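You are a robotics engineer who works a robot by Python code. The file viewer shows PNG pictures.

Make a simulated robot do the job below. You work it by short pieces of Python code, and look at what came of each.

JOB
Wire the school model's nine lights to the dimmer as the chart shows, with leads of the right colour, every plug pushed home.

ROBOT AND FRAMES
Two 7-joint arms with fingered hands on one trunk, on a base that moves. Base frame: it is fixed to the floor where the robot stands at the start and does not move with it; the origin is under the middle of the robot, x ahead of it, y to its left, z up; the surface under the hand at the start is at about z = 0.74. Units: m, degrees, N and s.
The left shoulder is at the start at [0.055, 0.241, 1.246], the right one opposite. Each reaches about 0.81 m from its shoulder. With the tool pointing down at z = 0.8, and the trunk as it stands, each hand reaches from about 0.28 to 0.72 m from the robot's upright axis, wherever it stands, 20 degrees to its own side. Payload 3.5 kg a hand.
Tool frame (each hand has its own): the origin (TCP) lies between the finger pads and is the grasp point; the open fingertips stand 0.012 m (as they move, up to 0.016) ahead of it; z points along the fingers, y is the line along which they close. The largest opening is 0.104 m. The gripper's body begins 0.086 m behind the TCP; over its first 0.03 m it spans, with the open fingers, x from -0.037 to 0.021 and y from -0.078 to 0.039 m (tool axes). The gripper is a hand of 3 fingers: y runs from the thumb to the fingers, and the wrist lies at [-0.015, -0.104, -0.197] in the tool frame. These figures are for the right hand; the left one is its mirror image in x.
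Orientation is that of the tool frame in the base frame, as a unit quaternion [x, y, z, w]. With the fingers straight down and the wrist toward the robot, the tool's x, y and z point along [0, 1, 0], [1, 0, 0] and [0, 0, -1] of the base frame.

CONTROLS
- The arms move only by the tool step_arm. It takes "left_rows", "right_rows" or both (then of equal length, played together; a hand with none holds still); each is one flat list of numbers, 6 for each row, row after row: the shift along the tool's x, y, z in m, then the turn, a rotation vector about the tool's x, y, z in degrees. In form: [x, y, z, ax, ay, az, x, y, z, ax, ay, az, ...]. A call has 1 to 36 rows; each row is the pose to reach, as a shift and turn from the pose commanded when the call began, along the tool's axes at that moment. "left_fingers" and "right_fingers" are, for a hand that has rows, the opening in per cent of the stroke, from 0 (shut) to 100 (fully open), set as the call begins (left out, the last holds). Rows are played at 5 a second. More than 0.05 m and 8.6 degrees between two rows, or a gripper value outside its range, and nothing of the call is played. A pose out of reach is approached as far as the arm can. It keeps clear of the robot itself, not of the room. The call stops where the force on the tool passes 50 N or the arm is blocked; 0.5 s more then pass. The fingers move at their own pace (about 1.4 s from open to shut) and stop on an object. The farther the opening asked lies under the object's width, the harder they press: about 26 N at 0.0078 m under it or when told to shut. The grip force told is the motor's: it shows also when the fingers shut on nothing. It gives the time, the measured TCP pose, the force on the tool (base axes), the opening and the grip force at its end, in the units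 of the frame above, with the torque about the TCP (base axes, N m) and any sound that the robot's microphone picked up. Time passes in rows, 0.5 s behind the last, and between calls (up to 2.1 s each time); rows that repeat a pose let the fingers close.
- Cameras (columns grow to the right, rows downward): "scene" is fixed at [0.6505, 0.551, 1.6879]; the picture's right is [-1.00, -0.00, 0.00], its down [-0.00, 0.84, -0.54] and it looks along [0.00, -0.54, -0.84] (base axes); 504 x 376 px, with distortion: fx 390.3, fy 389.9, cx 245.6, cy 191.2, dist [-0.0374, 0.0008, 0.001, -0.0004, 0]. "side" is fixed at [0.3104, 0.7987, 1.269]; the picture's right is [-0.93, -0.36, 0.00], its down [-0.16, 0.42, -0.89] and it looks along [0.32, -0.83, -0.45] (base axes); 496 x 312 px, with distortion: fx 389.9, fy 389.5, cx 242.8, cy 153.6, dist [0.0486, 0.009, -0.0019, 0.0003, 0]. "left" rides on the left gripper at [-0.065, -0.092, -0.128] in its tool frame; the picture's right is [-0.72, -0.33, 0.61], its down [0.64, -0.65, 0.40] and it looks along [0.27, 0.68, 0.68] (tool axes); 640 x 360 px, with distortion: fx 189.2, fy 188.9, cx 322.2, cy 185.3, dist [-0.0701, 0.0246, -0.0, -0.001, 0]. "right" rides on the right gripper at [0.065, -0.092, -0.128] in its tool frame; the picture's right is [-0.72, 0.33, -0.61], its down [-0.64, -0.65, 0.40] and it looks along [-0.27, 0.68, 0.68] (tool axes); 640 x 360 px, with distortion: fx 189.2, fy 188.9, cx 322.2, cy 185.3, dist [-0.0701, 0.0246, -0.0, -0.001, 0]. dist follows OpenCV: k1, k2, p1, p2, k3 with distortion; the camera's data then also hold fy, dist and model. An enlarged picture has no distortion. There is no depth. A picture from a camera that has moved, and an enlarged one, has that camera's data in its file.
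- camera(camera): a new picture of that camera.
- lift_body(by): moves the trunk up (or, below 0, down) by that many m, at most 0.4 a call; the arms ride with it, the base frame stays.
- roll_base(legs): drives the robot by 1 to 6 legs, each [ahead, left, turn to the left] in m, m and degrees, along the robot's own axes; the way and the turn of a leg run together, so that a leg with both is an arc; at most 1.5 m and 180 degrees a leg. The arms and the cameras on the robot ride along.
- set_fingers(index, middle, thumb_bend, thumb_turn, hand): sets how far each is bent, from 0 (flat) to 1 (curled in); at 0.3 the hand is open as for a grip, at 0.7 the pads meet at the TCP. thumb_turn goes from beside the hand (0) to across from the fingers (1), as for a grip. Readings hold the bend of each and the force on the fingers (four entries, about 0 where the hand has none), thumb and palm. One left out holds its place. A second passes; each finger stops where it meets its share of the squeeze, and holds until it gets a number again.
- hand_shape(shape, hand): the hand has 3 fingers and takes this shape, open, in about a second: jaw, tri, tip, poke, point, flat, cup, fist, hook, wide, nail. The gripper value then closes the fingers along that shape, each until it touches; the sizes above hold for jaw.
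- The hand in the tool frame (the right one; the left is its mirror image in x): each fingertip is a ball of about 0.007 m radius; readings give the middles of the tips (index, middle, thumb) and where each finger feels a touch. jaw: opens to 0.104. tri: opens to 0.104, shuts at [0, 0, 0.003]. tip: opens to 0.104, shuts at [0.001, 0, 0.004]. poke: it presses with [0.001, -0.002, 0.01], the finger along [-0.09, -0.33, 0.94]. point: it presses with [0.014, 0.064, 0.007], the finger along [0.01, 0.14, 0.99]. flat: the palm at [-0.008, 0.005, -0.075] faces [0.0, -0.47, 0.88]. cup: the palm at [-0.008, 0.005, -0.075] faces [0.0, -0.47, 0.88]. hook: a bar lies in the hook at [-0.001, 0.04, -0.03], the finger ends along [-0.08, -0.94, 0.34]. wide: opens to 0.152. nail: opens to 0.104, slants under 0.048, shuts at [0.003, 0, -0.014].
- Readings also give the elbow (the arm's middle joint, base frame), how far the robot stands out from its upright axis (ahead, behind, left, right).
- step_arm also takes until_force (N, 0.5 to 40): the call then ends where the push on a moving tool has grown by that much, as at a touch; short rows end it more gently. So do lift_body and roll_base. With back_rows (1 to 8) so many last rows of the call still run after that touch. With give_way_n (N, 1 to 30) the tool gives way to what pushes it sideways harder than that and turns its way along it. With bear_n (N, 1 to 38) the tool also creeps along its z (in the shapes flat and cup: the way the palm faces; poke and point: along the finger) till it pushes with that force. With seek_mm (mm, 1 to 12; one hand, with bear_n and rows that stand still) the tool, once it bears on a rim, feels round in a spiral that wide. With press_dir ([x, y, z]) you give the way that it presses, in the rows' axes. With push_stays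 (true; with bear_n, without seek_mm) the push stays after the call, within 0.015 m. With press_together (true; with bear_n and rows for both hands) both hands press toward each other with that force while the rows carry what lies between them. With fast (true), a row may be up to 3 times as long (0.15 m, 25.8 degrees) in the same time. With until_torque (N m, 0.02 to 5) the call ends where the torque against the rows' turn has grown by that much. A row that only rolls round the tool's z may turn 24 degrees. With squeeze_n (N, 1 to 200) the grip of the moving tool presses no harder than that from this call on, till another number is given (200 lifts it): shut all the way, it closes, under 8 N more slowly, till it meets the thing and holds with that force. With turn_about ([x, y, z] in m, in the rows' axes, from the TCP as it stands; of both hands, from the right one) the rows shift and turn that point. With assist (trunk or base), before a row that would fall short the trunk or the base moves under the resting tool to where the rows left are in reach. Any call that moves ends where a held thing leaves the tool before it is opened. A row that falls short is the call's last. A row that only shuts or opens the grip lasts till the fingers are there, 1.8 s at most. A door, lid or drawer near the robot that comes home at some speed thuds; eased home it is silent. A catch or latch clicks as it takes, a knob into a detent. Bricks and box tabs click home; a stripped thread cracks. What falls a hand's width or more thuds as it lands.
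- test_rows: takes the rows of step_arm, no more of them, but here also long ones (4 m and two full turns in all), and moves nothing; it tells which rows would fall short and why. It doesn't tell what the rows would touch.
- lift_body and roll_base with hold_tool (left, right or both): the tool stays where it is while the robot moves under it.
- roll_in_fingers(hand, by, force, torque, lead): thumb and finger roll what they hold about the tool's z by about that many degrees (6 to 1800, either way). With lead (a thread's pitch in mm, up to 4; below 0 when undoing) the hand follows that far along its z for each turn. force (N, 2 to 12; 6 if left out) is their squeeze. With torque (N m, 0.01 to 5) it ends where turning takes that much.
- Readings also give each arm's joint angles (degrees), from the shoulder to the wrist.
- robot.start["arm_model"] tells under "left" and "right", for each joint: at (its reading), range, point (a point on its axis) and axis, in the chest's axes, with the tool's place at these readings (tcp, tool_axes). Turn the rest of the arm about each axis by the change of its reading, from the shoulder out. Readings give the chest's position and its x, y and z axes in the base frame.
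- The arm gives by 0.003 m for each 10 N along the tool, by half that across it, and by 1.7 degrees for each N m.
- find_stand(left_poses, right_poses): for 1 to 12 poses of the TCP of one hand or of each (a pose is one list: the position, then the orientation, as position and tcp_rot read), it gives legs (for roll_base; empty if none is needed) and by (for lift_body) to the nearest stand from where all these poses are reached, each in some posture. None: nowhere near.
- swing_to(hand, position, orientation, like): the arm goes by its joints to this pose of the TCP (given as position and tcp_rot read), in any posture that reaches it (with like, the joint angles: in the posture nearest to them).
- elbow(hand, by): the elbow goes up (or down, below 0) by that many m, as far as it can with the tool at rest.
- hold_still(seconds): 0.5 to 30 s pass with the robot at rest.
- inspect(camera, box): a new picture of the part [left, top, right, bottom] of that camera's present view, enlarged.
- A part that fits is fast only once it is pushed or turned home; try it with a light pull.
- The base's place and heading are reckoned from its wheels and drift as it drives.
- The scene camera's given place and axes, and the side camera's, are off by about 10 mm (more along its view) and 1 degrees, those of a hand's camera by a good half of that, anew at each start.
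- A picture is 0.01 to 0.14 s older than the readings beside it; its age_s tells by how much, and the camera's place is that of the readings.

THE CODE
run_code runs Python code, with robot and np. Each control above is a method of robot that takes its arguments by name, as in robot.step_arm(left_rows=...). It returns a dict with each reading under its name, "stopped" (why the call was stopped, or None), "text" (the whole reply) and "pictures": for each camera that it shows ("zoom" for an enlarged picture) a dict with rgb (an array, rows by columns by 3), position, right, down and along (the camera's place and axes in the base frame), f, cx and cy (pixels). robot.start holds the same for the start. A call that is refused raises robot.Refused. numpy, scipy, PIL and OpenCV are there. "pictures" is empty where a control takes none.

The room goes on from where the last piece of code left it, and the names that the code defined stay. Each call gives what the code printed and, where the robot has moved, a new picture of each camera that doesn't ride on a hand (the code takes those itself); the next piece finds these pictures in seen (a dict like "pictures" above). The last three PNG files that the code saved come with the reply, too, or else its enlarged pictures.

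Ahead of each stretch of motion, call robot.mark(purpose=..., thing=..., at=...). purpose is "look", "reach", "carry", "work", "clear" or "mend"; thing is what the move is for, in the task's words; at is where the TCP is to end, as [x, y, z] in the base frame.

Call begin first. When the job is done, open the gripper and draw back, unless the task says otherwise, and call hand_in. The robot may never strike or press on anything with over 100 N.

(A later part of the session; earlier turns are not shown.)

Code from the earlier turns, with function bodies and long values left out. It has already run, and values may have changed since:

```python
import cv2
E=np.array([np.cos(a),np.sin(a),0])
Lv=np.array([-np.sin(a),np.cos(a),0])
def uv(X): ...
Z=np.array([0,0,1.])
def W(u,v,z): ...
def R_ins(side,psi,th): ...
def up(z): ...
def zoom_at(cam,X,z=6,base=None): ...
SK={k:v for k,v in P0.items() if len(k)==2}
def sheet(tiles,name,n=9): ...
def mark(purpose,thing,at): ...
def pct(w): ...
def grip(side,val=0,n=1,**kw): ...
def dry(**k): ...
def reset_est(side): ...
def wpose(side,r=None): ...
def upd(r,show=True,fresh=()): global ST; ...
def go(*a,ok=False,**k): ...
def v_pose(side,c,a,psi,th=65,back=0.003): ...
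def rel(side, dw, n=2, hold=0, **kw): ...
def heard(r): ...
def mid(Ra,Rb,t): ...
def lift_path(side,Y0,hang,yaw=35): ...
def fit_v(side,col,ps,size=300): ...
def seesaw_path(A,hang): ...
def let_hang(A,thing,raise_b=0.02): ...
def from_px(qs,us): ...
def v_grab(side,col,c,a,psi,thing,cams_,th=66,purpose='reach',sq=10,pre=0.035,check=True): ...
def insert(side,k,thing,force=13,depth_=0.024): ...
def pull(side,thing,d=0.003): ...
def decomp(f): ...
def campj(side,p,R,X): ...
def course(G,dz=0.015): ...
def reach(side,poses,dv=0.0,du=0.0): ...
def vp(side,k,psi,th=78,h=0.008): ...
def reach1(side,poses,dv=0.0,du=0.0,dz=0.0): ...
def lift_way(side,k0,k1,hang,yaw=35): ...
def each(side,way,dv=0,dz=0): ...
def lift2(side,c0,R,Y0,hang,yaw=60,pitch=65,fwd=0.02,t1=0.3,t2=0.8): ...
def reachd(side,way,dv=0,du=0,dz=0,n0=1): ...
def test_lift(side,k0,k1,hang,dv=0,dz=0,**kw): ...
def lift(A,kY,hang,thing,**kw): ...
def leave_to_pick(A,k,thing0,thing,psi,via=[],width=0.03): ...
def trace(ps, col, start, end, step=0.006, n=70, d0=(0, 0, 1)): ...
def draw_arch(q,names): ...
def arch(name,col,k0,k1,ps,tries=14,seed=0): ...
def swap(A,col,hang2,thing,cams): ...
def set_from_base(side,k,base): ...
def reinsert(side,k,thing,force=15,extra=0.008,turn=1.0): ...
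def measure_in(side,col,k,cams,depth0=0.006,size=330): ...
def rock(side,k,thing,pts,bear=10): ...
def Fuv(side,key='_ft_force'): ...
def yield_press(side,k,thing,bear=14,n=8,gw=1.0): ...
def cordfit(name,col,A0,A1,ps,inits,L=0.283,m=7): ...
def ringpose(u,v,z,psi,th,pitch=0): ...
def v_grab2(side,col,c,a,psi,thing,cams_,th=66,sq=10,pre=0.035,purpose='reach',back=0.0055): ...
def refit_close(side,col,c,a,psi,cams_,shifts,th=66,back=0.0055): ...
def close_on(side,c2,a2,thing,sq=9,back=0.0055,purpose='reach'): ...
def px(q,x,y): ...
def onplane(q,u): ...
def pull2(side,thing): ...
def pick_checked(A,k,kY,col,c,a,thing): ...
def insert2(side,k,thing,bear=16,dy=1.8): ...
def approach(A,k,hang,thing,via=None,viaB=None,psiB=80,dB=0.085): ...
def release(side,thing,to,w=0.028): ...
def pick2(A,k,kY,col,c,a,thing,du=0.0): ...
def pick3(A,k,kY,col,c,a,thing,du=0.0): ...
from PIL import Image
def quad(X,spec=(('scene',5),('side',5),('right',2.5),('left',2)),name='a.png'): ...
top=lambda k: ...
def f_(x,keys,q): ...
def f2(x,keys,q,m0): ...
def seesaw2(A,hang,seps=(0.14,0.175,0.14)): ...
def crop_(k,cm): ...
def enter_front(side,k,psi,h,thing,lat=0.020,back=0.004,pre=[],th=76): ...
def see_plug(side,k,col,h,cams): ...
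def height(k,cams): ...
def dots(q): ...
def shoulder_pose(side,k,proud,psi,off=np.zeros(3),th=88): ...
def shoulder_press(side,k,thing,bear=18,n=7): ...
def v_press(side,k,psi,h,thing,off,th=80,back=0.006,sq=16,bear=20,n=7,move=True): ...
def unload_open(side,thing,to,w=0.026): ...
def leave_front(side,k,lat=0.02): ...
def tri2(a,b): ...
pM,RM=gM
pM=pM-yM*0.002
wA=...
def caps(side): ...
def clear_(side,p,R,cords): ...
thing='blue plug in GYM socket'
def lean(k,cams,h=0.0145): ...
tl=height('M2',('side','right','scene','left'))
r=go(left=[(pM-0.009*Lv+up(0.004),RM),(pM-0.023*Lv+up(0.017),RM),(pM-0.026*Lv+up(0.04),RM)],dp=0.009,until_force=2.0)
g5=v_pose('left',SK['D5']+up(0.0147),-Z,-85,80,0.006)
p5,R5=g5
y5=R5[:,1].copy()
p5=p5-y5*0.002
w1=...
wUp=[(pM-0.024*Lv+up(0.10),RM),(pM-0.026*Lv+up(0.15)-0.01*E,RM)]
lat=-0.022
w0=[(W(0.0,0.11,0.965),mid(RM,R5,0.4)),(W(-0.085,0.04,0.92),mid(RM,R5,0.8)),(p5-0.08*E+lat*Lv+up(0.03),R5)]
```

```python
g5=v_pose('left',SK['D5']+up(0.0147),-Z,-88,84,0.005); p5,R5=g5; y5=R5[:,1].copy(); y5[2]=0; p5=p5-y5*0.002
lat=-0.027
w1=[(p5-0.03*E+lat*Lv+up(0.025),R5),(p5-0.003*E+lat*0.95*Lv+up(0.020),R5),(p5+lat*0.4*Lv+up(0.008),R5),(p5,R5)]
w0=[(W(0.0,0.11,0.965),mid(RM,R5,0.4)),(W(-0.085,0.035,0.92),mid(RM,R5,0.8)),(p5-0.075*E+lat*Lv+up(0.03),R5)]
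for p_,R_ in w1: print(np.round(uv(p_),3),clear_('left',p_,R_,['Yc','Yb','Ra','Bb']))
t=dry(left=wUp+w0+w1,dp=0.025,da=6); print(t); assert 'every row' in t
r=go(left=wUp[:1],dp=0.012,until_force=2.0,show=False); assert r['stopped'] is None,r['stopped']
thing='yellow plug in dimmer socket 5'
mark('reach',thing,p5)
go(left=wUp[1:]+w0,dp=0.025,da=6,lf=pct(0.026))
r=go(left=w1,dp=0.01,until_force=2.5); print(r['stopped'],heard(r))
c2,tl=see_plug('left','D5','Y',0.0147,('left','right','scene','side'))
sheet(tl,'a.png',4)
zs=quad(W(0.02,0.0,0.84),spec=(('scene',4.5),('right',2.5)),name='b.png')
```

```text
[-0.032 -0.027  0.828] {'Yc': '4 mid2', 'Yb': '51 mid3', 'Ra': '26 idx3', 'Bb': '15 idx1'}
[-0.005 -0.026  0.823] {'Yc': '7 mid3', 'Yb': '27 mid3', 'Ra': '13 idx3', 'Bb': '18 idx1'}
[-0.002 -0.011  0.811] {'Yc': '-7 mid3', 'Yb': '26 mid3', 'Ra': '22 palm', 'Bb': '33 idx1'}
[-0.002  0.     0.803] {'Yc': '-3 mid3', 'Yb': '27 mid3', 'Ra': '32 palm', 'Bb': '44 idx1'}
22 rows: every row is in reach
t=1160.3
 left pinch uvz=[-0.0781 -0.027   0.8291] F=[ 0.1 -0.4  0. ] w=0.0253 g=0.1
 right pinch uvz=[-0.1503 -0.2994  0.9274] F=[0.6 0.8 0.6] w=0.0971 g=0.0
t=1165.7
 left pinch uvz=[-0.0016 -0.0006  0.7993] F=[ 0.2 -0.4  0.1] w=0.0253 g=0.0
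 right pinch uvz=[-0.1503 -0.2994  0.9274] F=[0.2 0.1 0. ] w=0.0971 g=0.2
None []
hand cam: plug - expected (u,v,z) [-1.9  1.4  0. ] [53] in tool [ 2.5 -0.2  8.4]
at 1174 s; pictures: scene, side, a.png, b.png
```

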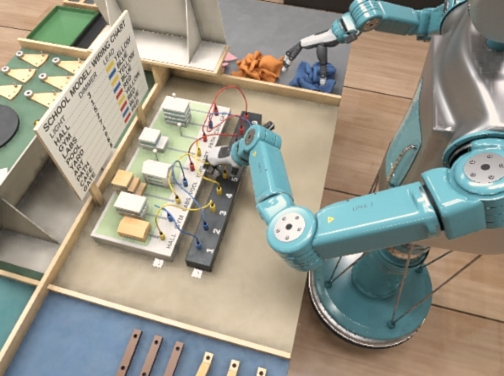

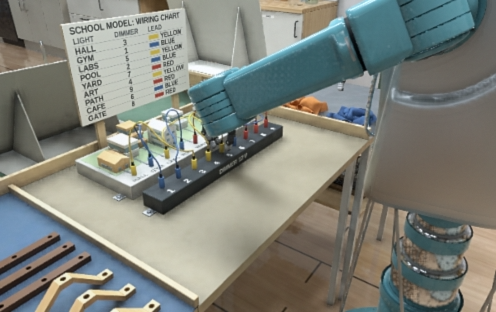

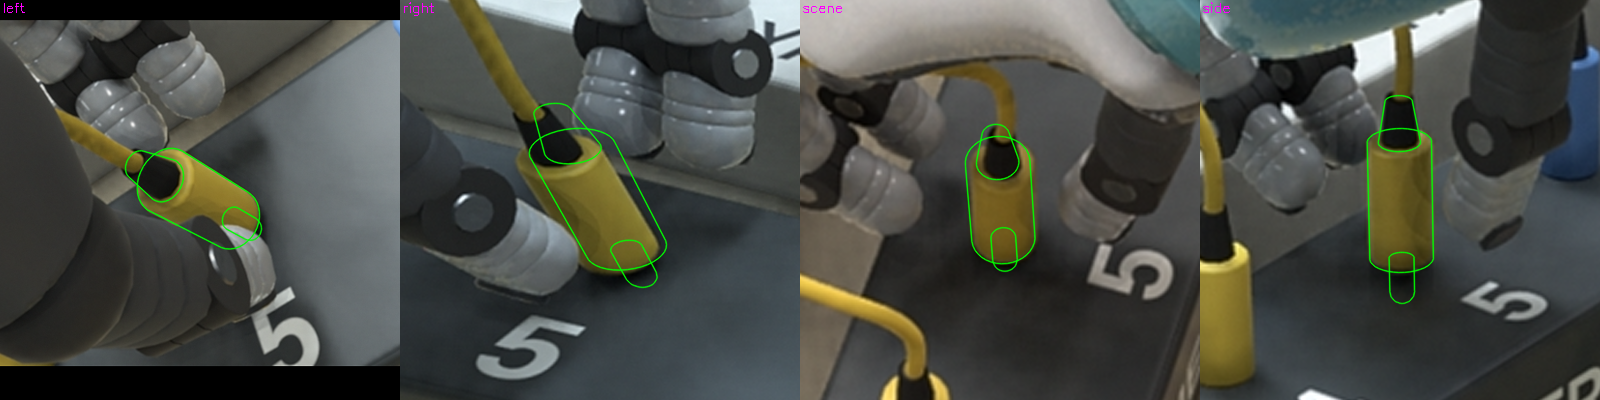

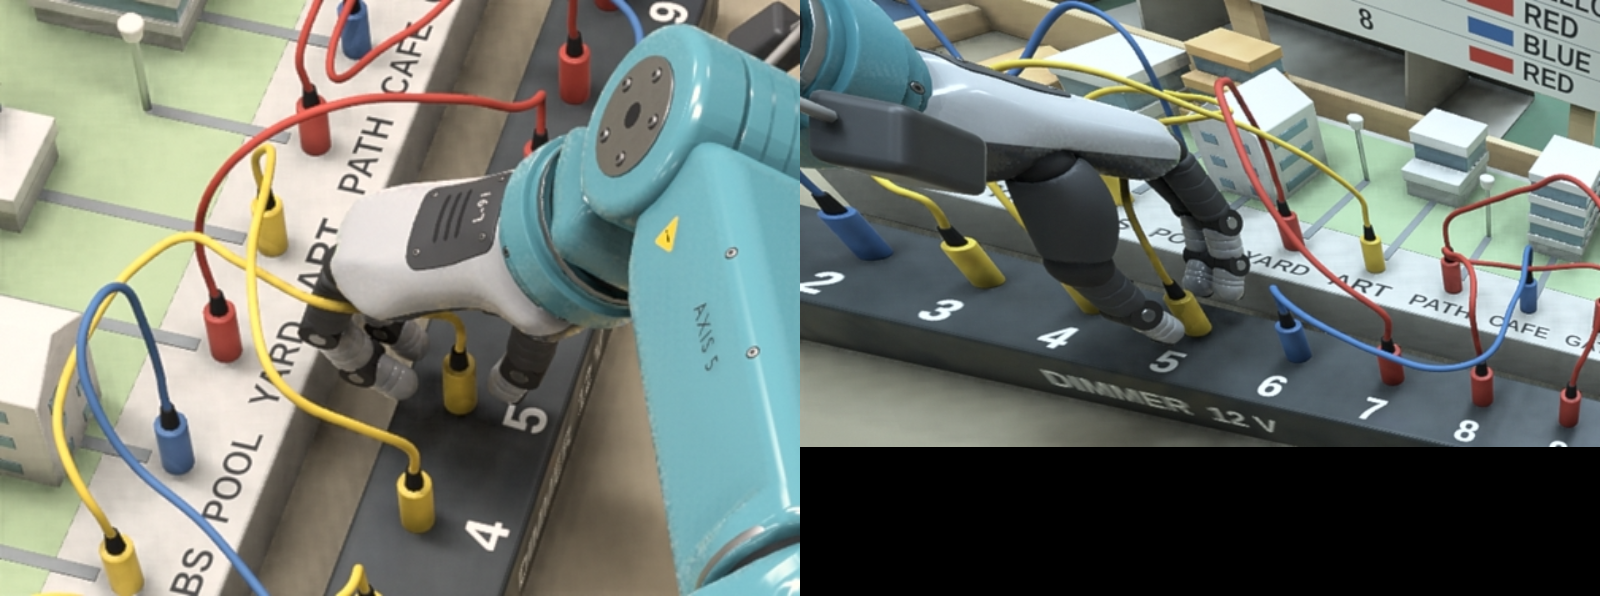

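```python
off5=(c2-SK['D5'])*[1,1,0]*0.9+0.0006*Lv
v_press('left','D5',-88,0.0147,thing,off5,th=84,back=0.005,sq=16,bear=20,n=7,move=False)
c,a,tl=lean('D5',('side','scene','right','left'),h=0.0135)
sheet(tl,'a.png',4)
```

```text
shut [[-0.0087, 0.0097, 0.0039], [0.009, 0.0071, 0.0027], [-0.0001, -0.0099, 0.0021]] [5.8, 5.7, 0.1, 0.0, 9.5, 0.0] 0.0069 [-0.5  1.2 -0.3]
D5 moved [-2.   1.4 -8. ] turned [-0.3 -0.5 -0.1] F [-3.6  0.8 14. ] [11.1, 7.4, 0.0, 0.0, 16.1, 0.0] [] None t 1178.0
[[-0.0093, 0.012, 0.0037], [0.0087, 0.002, 0.0011], [-0.0016, -0.0069, 0.0027]] [11.1, 7.4, 0.0, 0.0, 16.1, 0.0] [[-0.0059, 0.0076, 0.0037], [0.0043, 0.003, 0.0033], [-0.0007, -0.0019, 0.0021]]
D5 centre [ 0.9  0.3 13.3] top leans (u,v) deg [ 2.8 -0.4] [26, 29, 40, 47] 0.67
at 1183 s; pictures: scene, side, a.png
```

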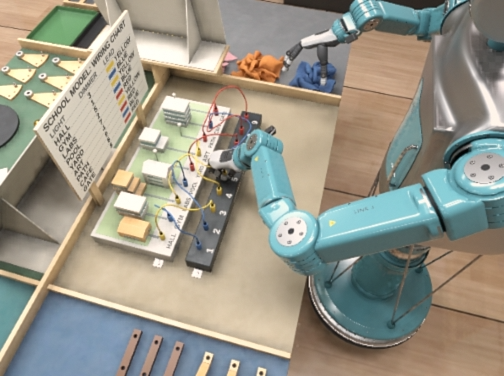

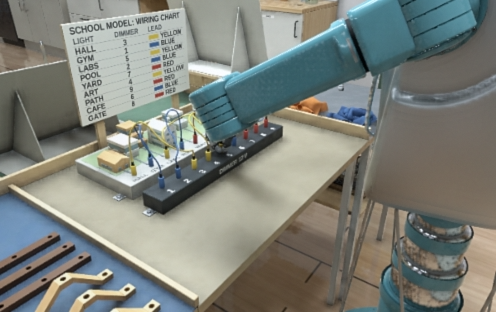

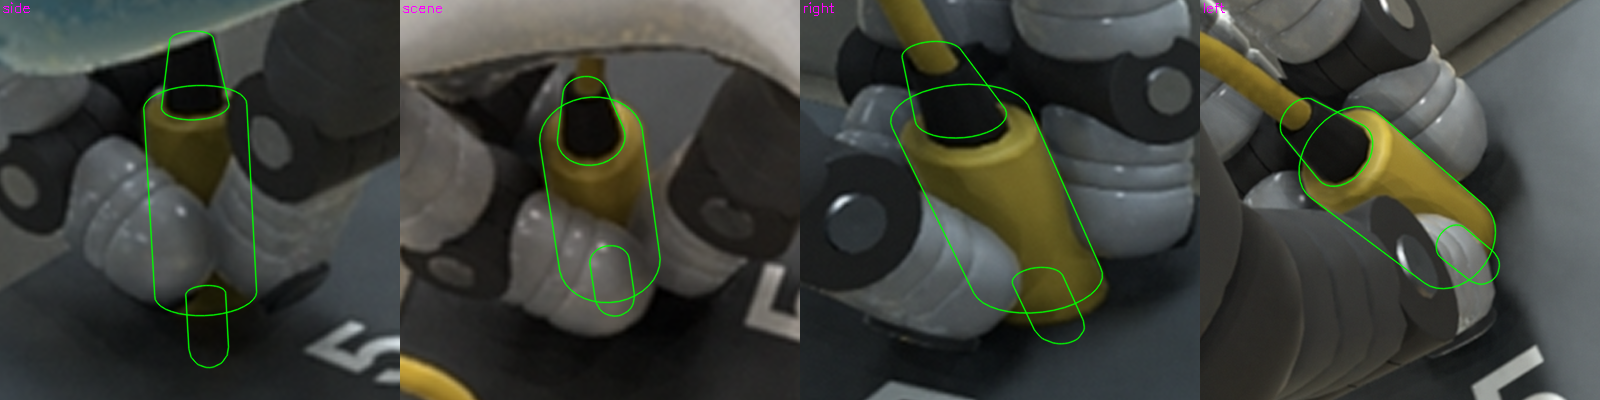

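```python
Fz=Fuv('left')[2]; mark('clear',thing,p5-0.075*E+lat*Lv+up(0.03))
r=rel('left',up(0.0085),n=2,hold=1); upd(r,False); reset_est('left'); print('unloaded',Fuv('left'),heard(r))
r=grip('left',pct(0.025),n=2); print(heard(r))
tl=height('D5',('side','right','scene','left'))
_=height('D4',('side','right','scene'))
Image.fromarray(np.hstack(tl)).save('a.png')
```

```text
unloaded [-1.9 -2.1  2.2] []
t=1185.7
 left pinch uvz=[-0.0052  0.0014  0.7915] F=[-0.6 -0.7  1.1] w=0.0270 g=0.1
 right pinch uvz=[-0.1503 -0.2994  0.9274] F=[0.2 0.1 0. ] w=0.0971 g=0.0
[]
D5 side 13.2 (98) | right 12.3 (101) | scene 12.7 (79) | left 13.0 (79)
D4 side 13.0 (95) | right 12.6 (0) | scene 12.4 (81)
at 1196 s; pictures: scene, side, a.png
```

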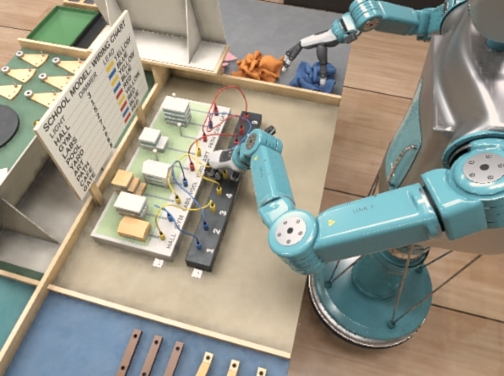

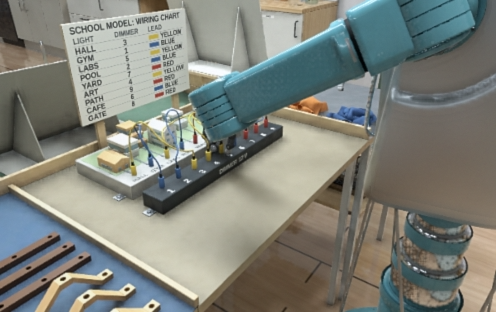

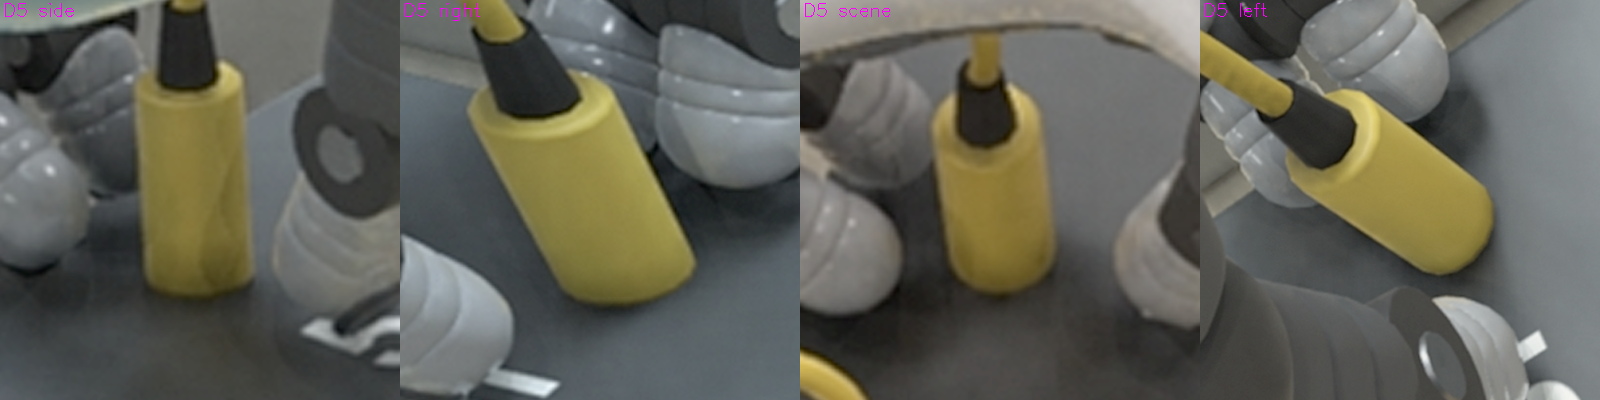

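```python
finL=W(-0.16,0.04,0.875); RlF=R_ins('left',-75,64)
mark('clear','the wired model',finL)
r=go(left=[(p5+lat*0.4*Lv+up(0.006)-0.001*E,R5),(p5-0.003*E+lat*0.95*Lv+up(0.020),R5),(p5-0.03*E+lat*Lv+up(0.025),R5),(p5-0.075*E+lat*Lv+up(0.03),R5)],dp=0.01,until_force=2.2); print(r['stopped'],heard(r))
if r['stopped'] is None:
    wl=[(W(-0.125,-0.005,0.85),mid(R5,RlF,0.5)),(finL,RlF)]
    t=dry(left=wl,dp=0.022,da=6); print(t)
    if 'every row' in t:
        go(left=wl[:1],dp=0.022,da=6,show=False); go(left=wl[1:],dp=0.015,da=5,lf=100,nmin=5)
zs=quad(W(0.05,0.0,0.83),spec=(('scene',2.0),('side',2.2),('right',1.0),('left',1.0)),name='a.png')
```

```text
t=1201.7
 left pinch uvz=[-0.0763 -0.0271  0.8287] F=[ 0.6 -0.2 -0.4] w=0.0269 g=0.1
 right pinch uvz=[-0.1503 -0.2994  0.9274] F=[ 0.8 -0.1  0.8] w=0.0971 g=0.0
None []
6 rows: every row is in reach
t=1206.1
 left pinch uvz=[-0.1598  0.0389  0.8718] F=[ 0.8 -1.2  0.7] w=0.0987 g=0.1
 right pinch uvz=[-0.1503 -0.2994  0.9274] F=[0.4 0.9 0.2] w=0.0971 g=0.1
at 1211 s; pictures: scene, side, a.png
```

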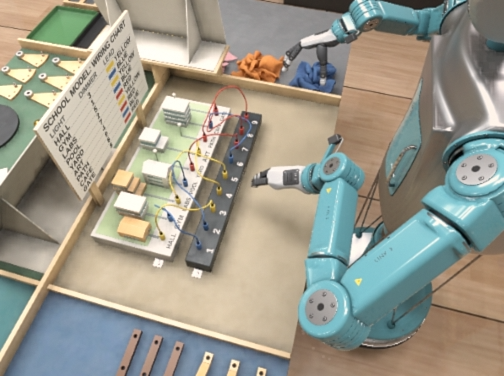

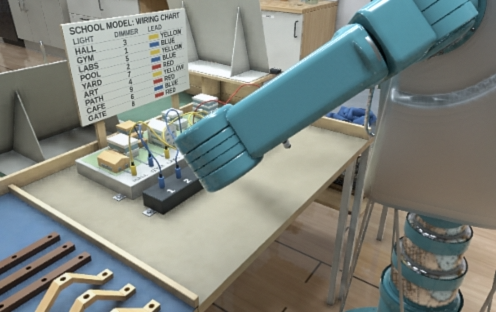

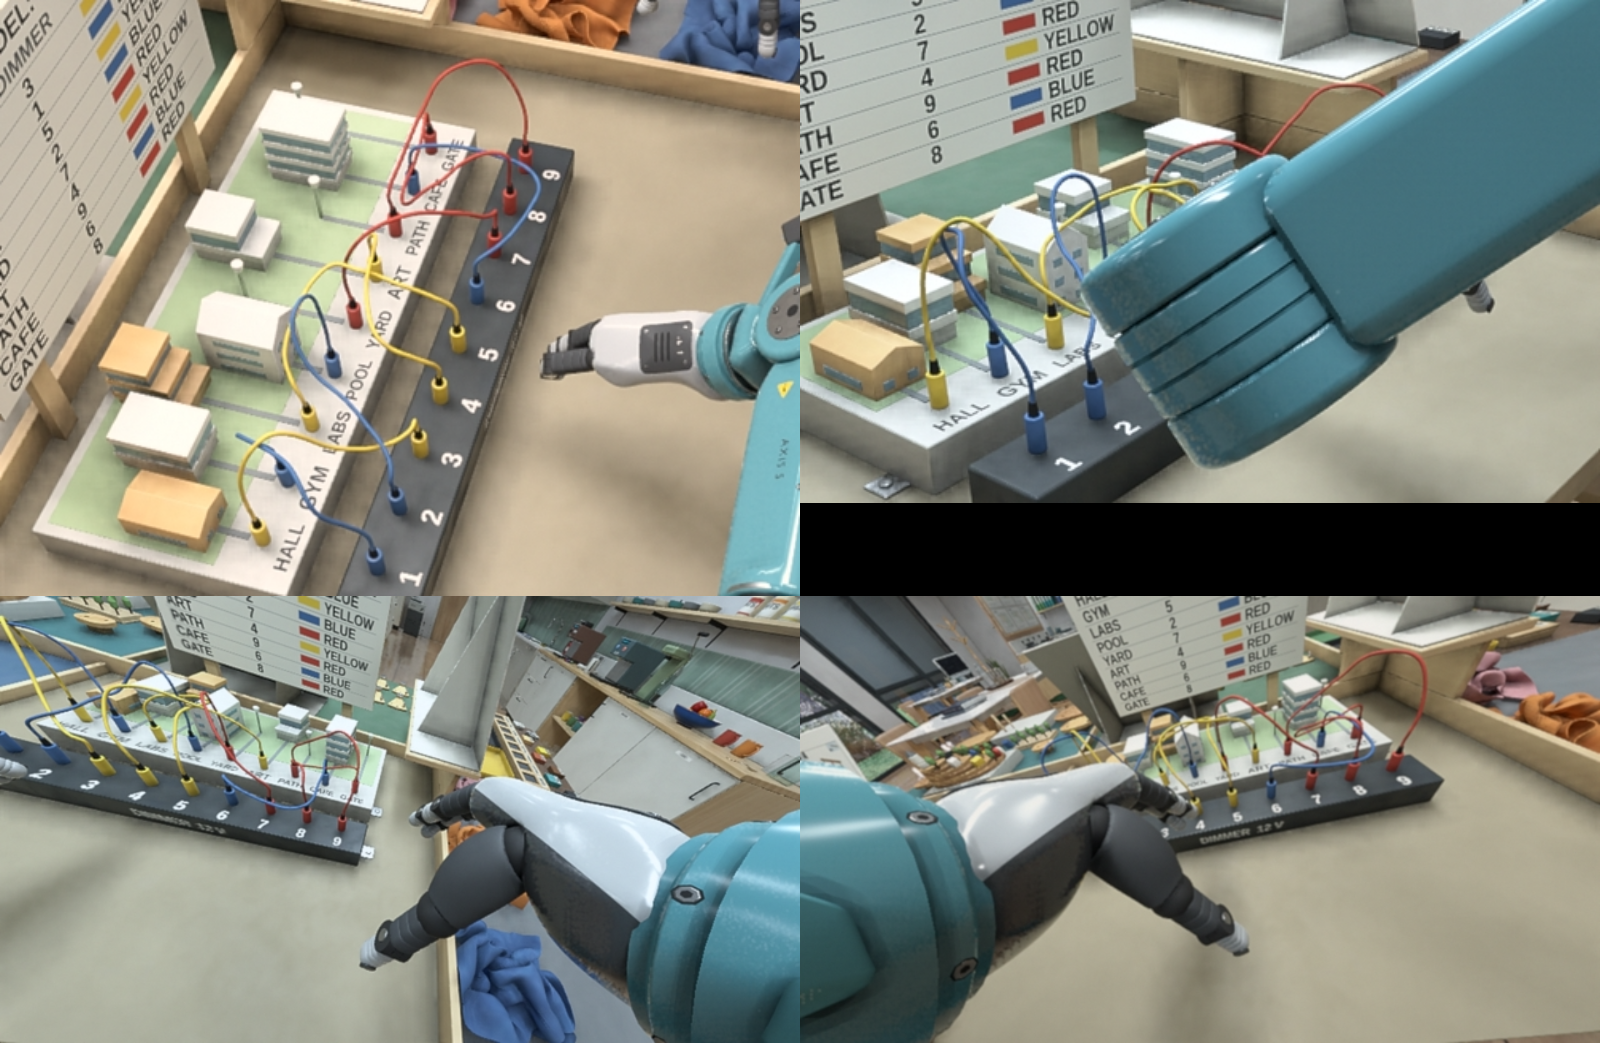

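```python
rows={}
for k in [a+str(i) for a in 'MD' for i in range(1,10)]:
    i=int(k[1]); cams=('scene','side' if i<=2 or k=='M3' else 'left','right')
    tl=height(k,cams)
    for j,im in enumerate(tl): rows.setdefault((k[0],j),[]).append(cv2.resize(im,(176,176),interpolation=cv2.INTER_AREA))
Image.fromarray(np.vstack([np.hstack(rows[(a,j)]) for a in 'MD' for j in range(3)])).save('a.png')
z=zoom_at('scene',[W(0.05,-0.12,0.84)],3.6); z2=zoom_at('scene',[W(0.05,0.11,0.84)],3.2)
Image.fromarray(np.hstack([cv2.resize(q['rgb'],(800,597)) for q in (z,z2)])).save('b.png')
```

```text
M1 scene 13.5 (74) | side 13.0 (89) | right 13.2 (99)
M2 scene 13.8 (61) | side 13.1 (93) | right 12.2 (124)
M3 scene 12.8 (76) | side 12.5 (98) | right 12.0 (120)
M4 scene 13.8 (80) | left 12.3 (93) | right 12.5 (105)
M5 scene 13.8 (83) | left 11.7 (70) | right 12.0 (93)
M6 scene 12.9 (66) | left 11.0 (96) | right 11.0 (99)
M7 scene 12.6 (75) | left 11.4 (92) | right 11.0 (90)
M8 scene 12.9 (66) | left 11.0 (107) | right 11.0 (78)
M9 scene 12.7 (62) | left 11.3 (71) | right 10.3 (89)
D1 scene 12.9 (77) | side 13.7 (90) | right 12.6 (64)
D2 scene 12.5 (75) | side 12.8 (97) | right 12.6 (128)
D3 scene 13.0 (74) | left 12.6 (0) | right 12.1 (123)
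D4 scene 12.4 (81) | left 11.2 (57) | right 12.0 (116)
D5 scene 12.9 (78) | left 11.8 (90) | right 12.3 (106)
D6 scene 12.8 (81) | left 10.7 (91) | right 10.6 (100)
D7 scene 13.3 (70) | left 11.0 (96) | right 10.1 (76)
D8 scene 12.7 (84) | left 10.9 (93) | right 10.2 (90)
D9 scene 12.3 (71) | left 10.5 (110) | right 9.5 (86)
at 1295 s; pictures: a.png, b.png
```

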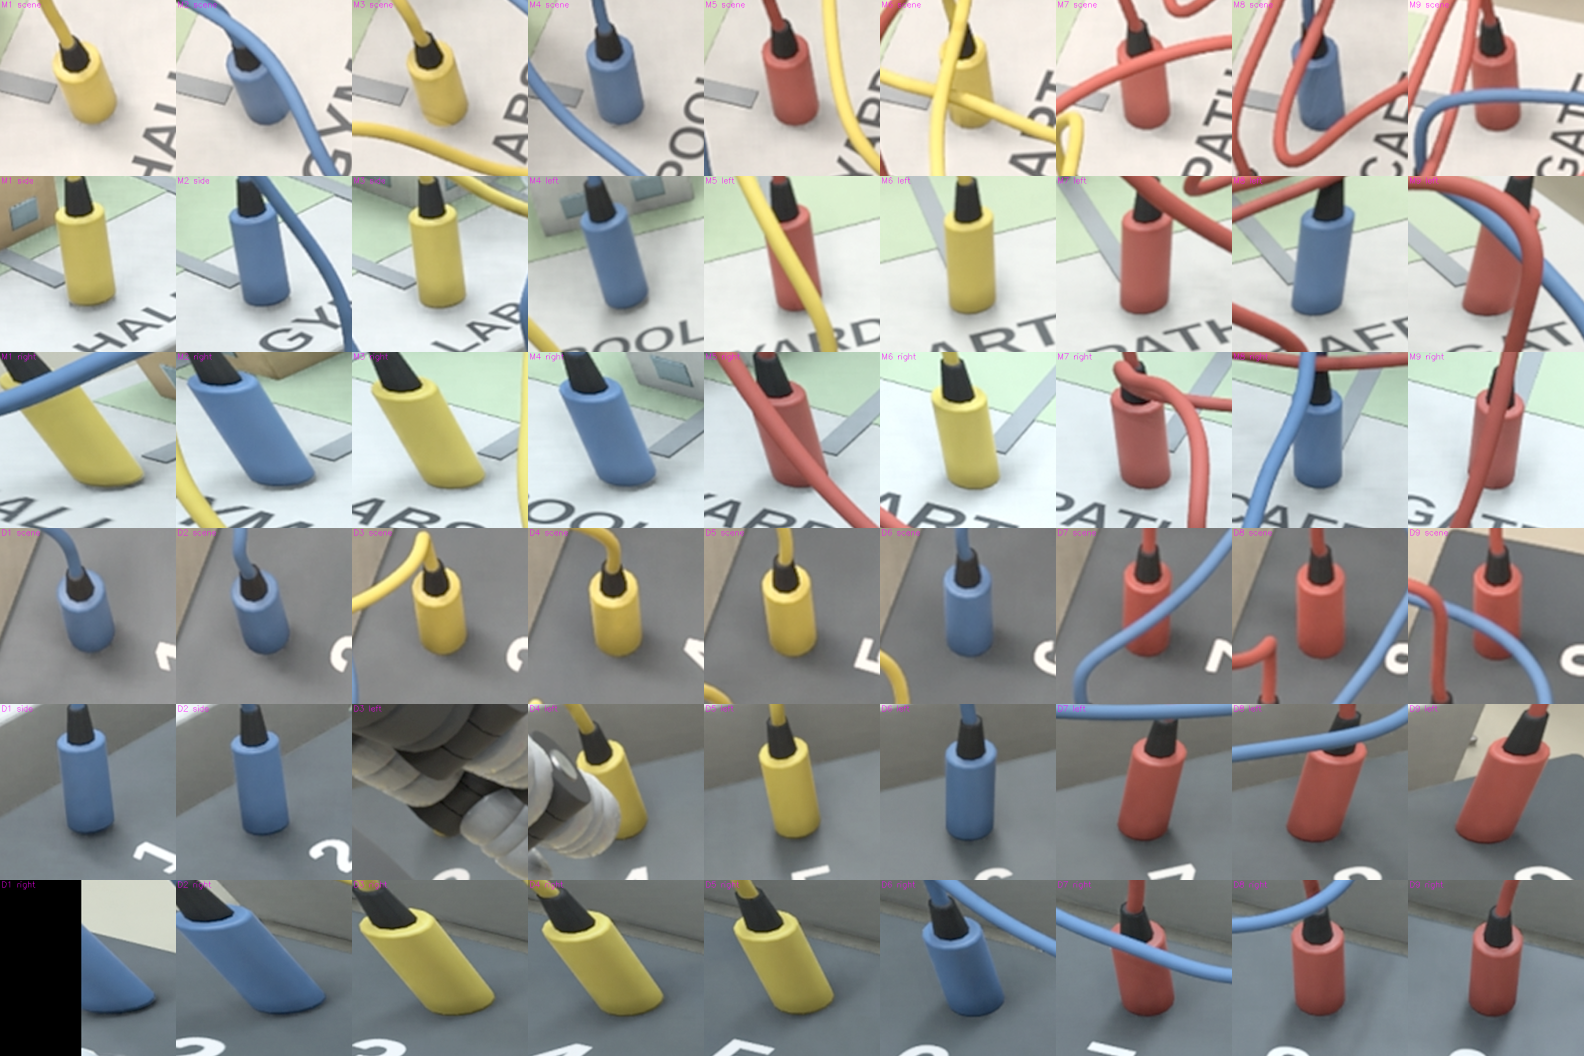

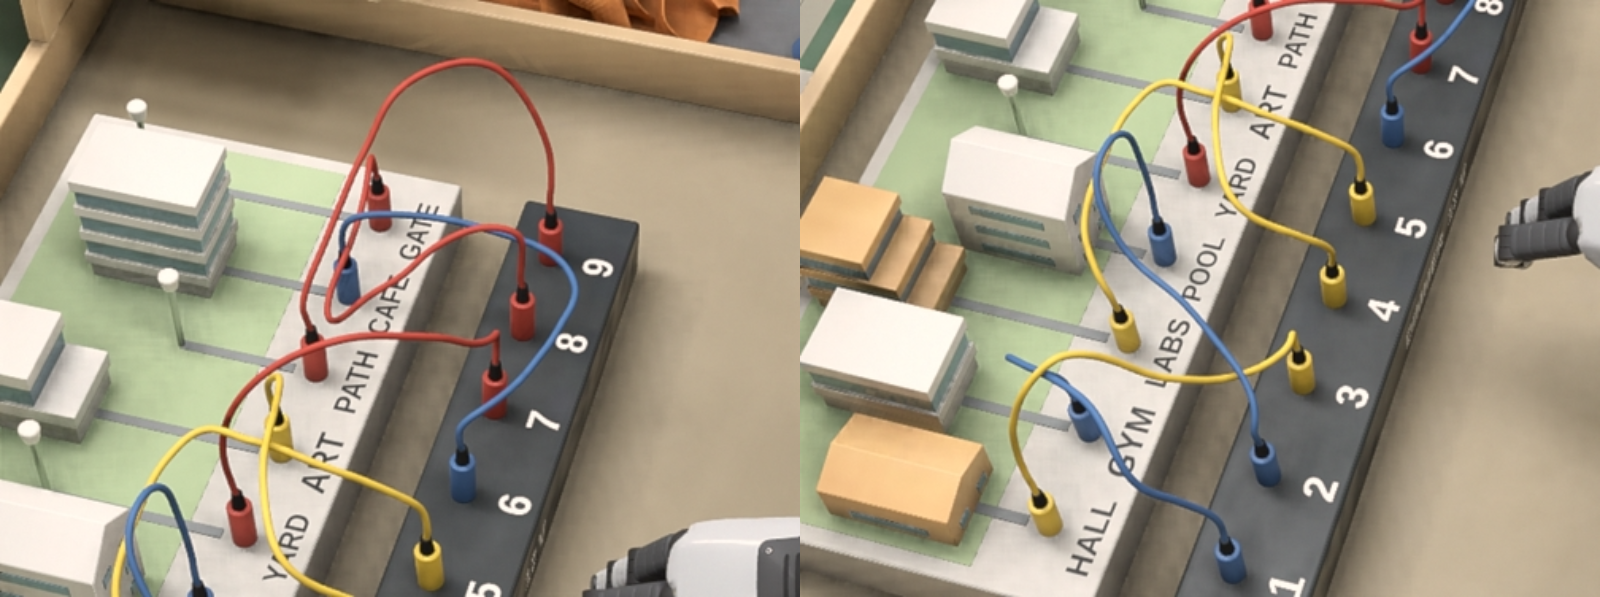

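Request:
hand_in()

```text
Handed in.
```

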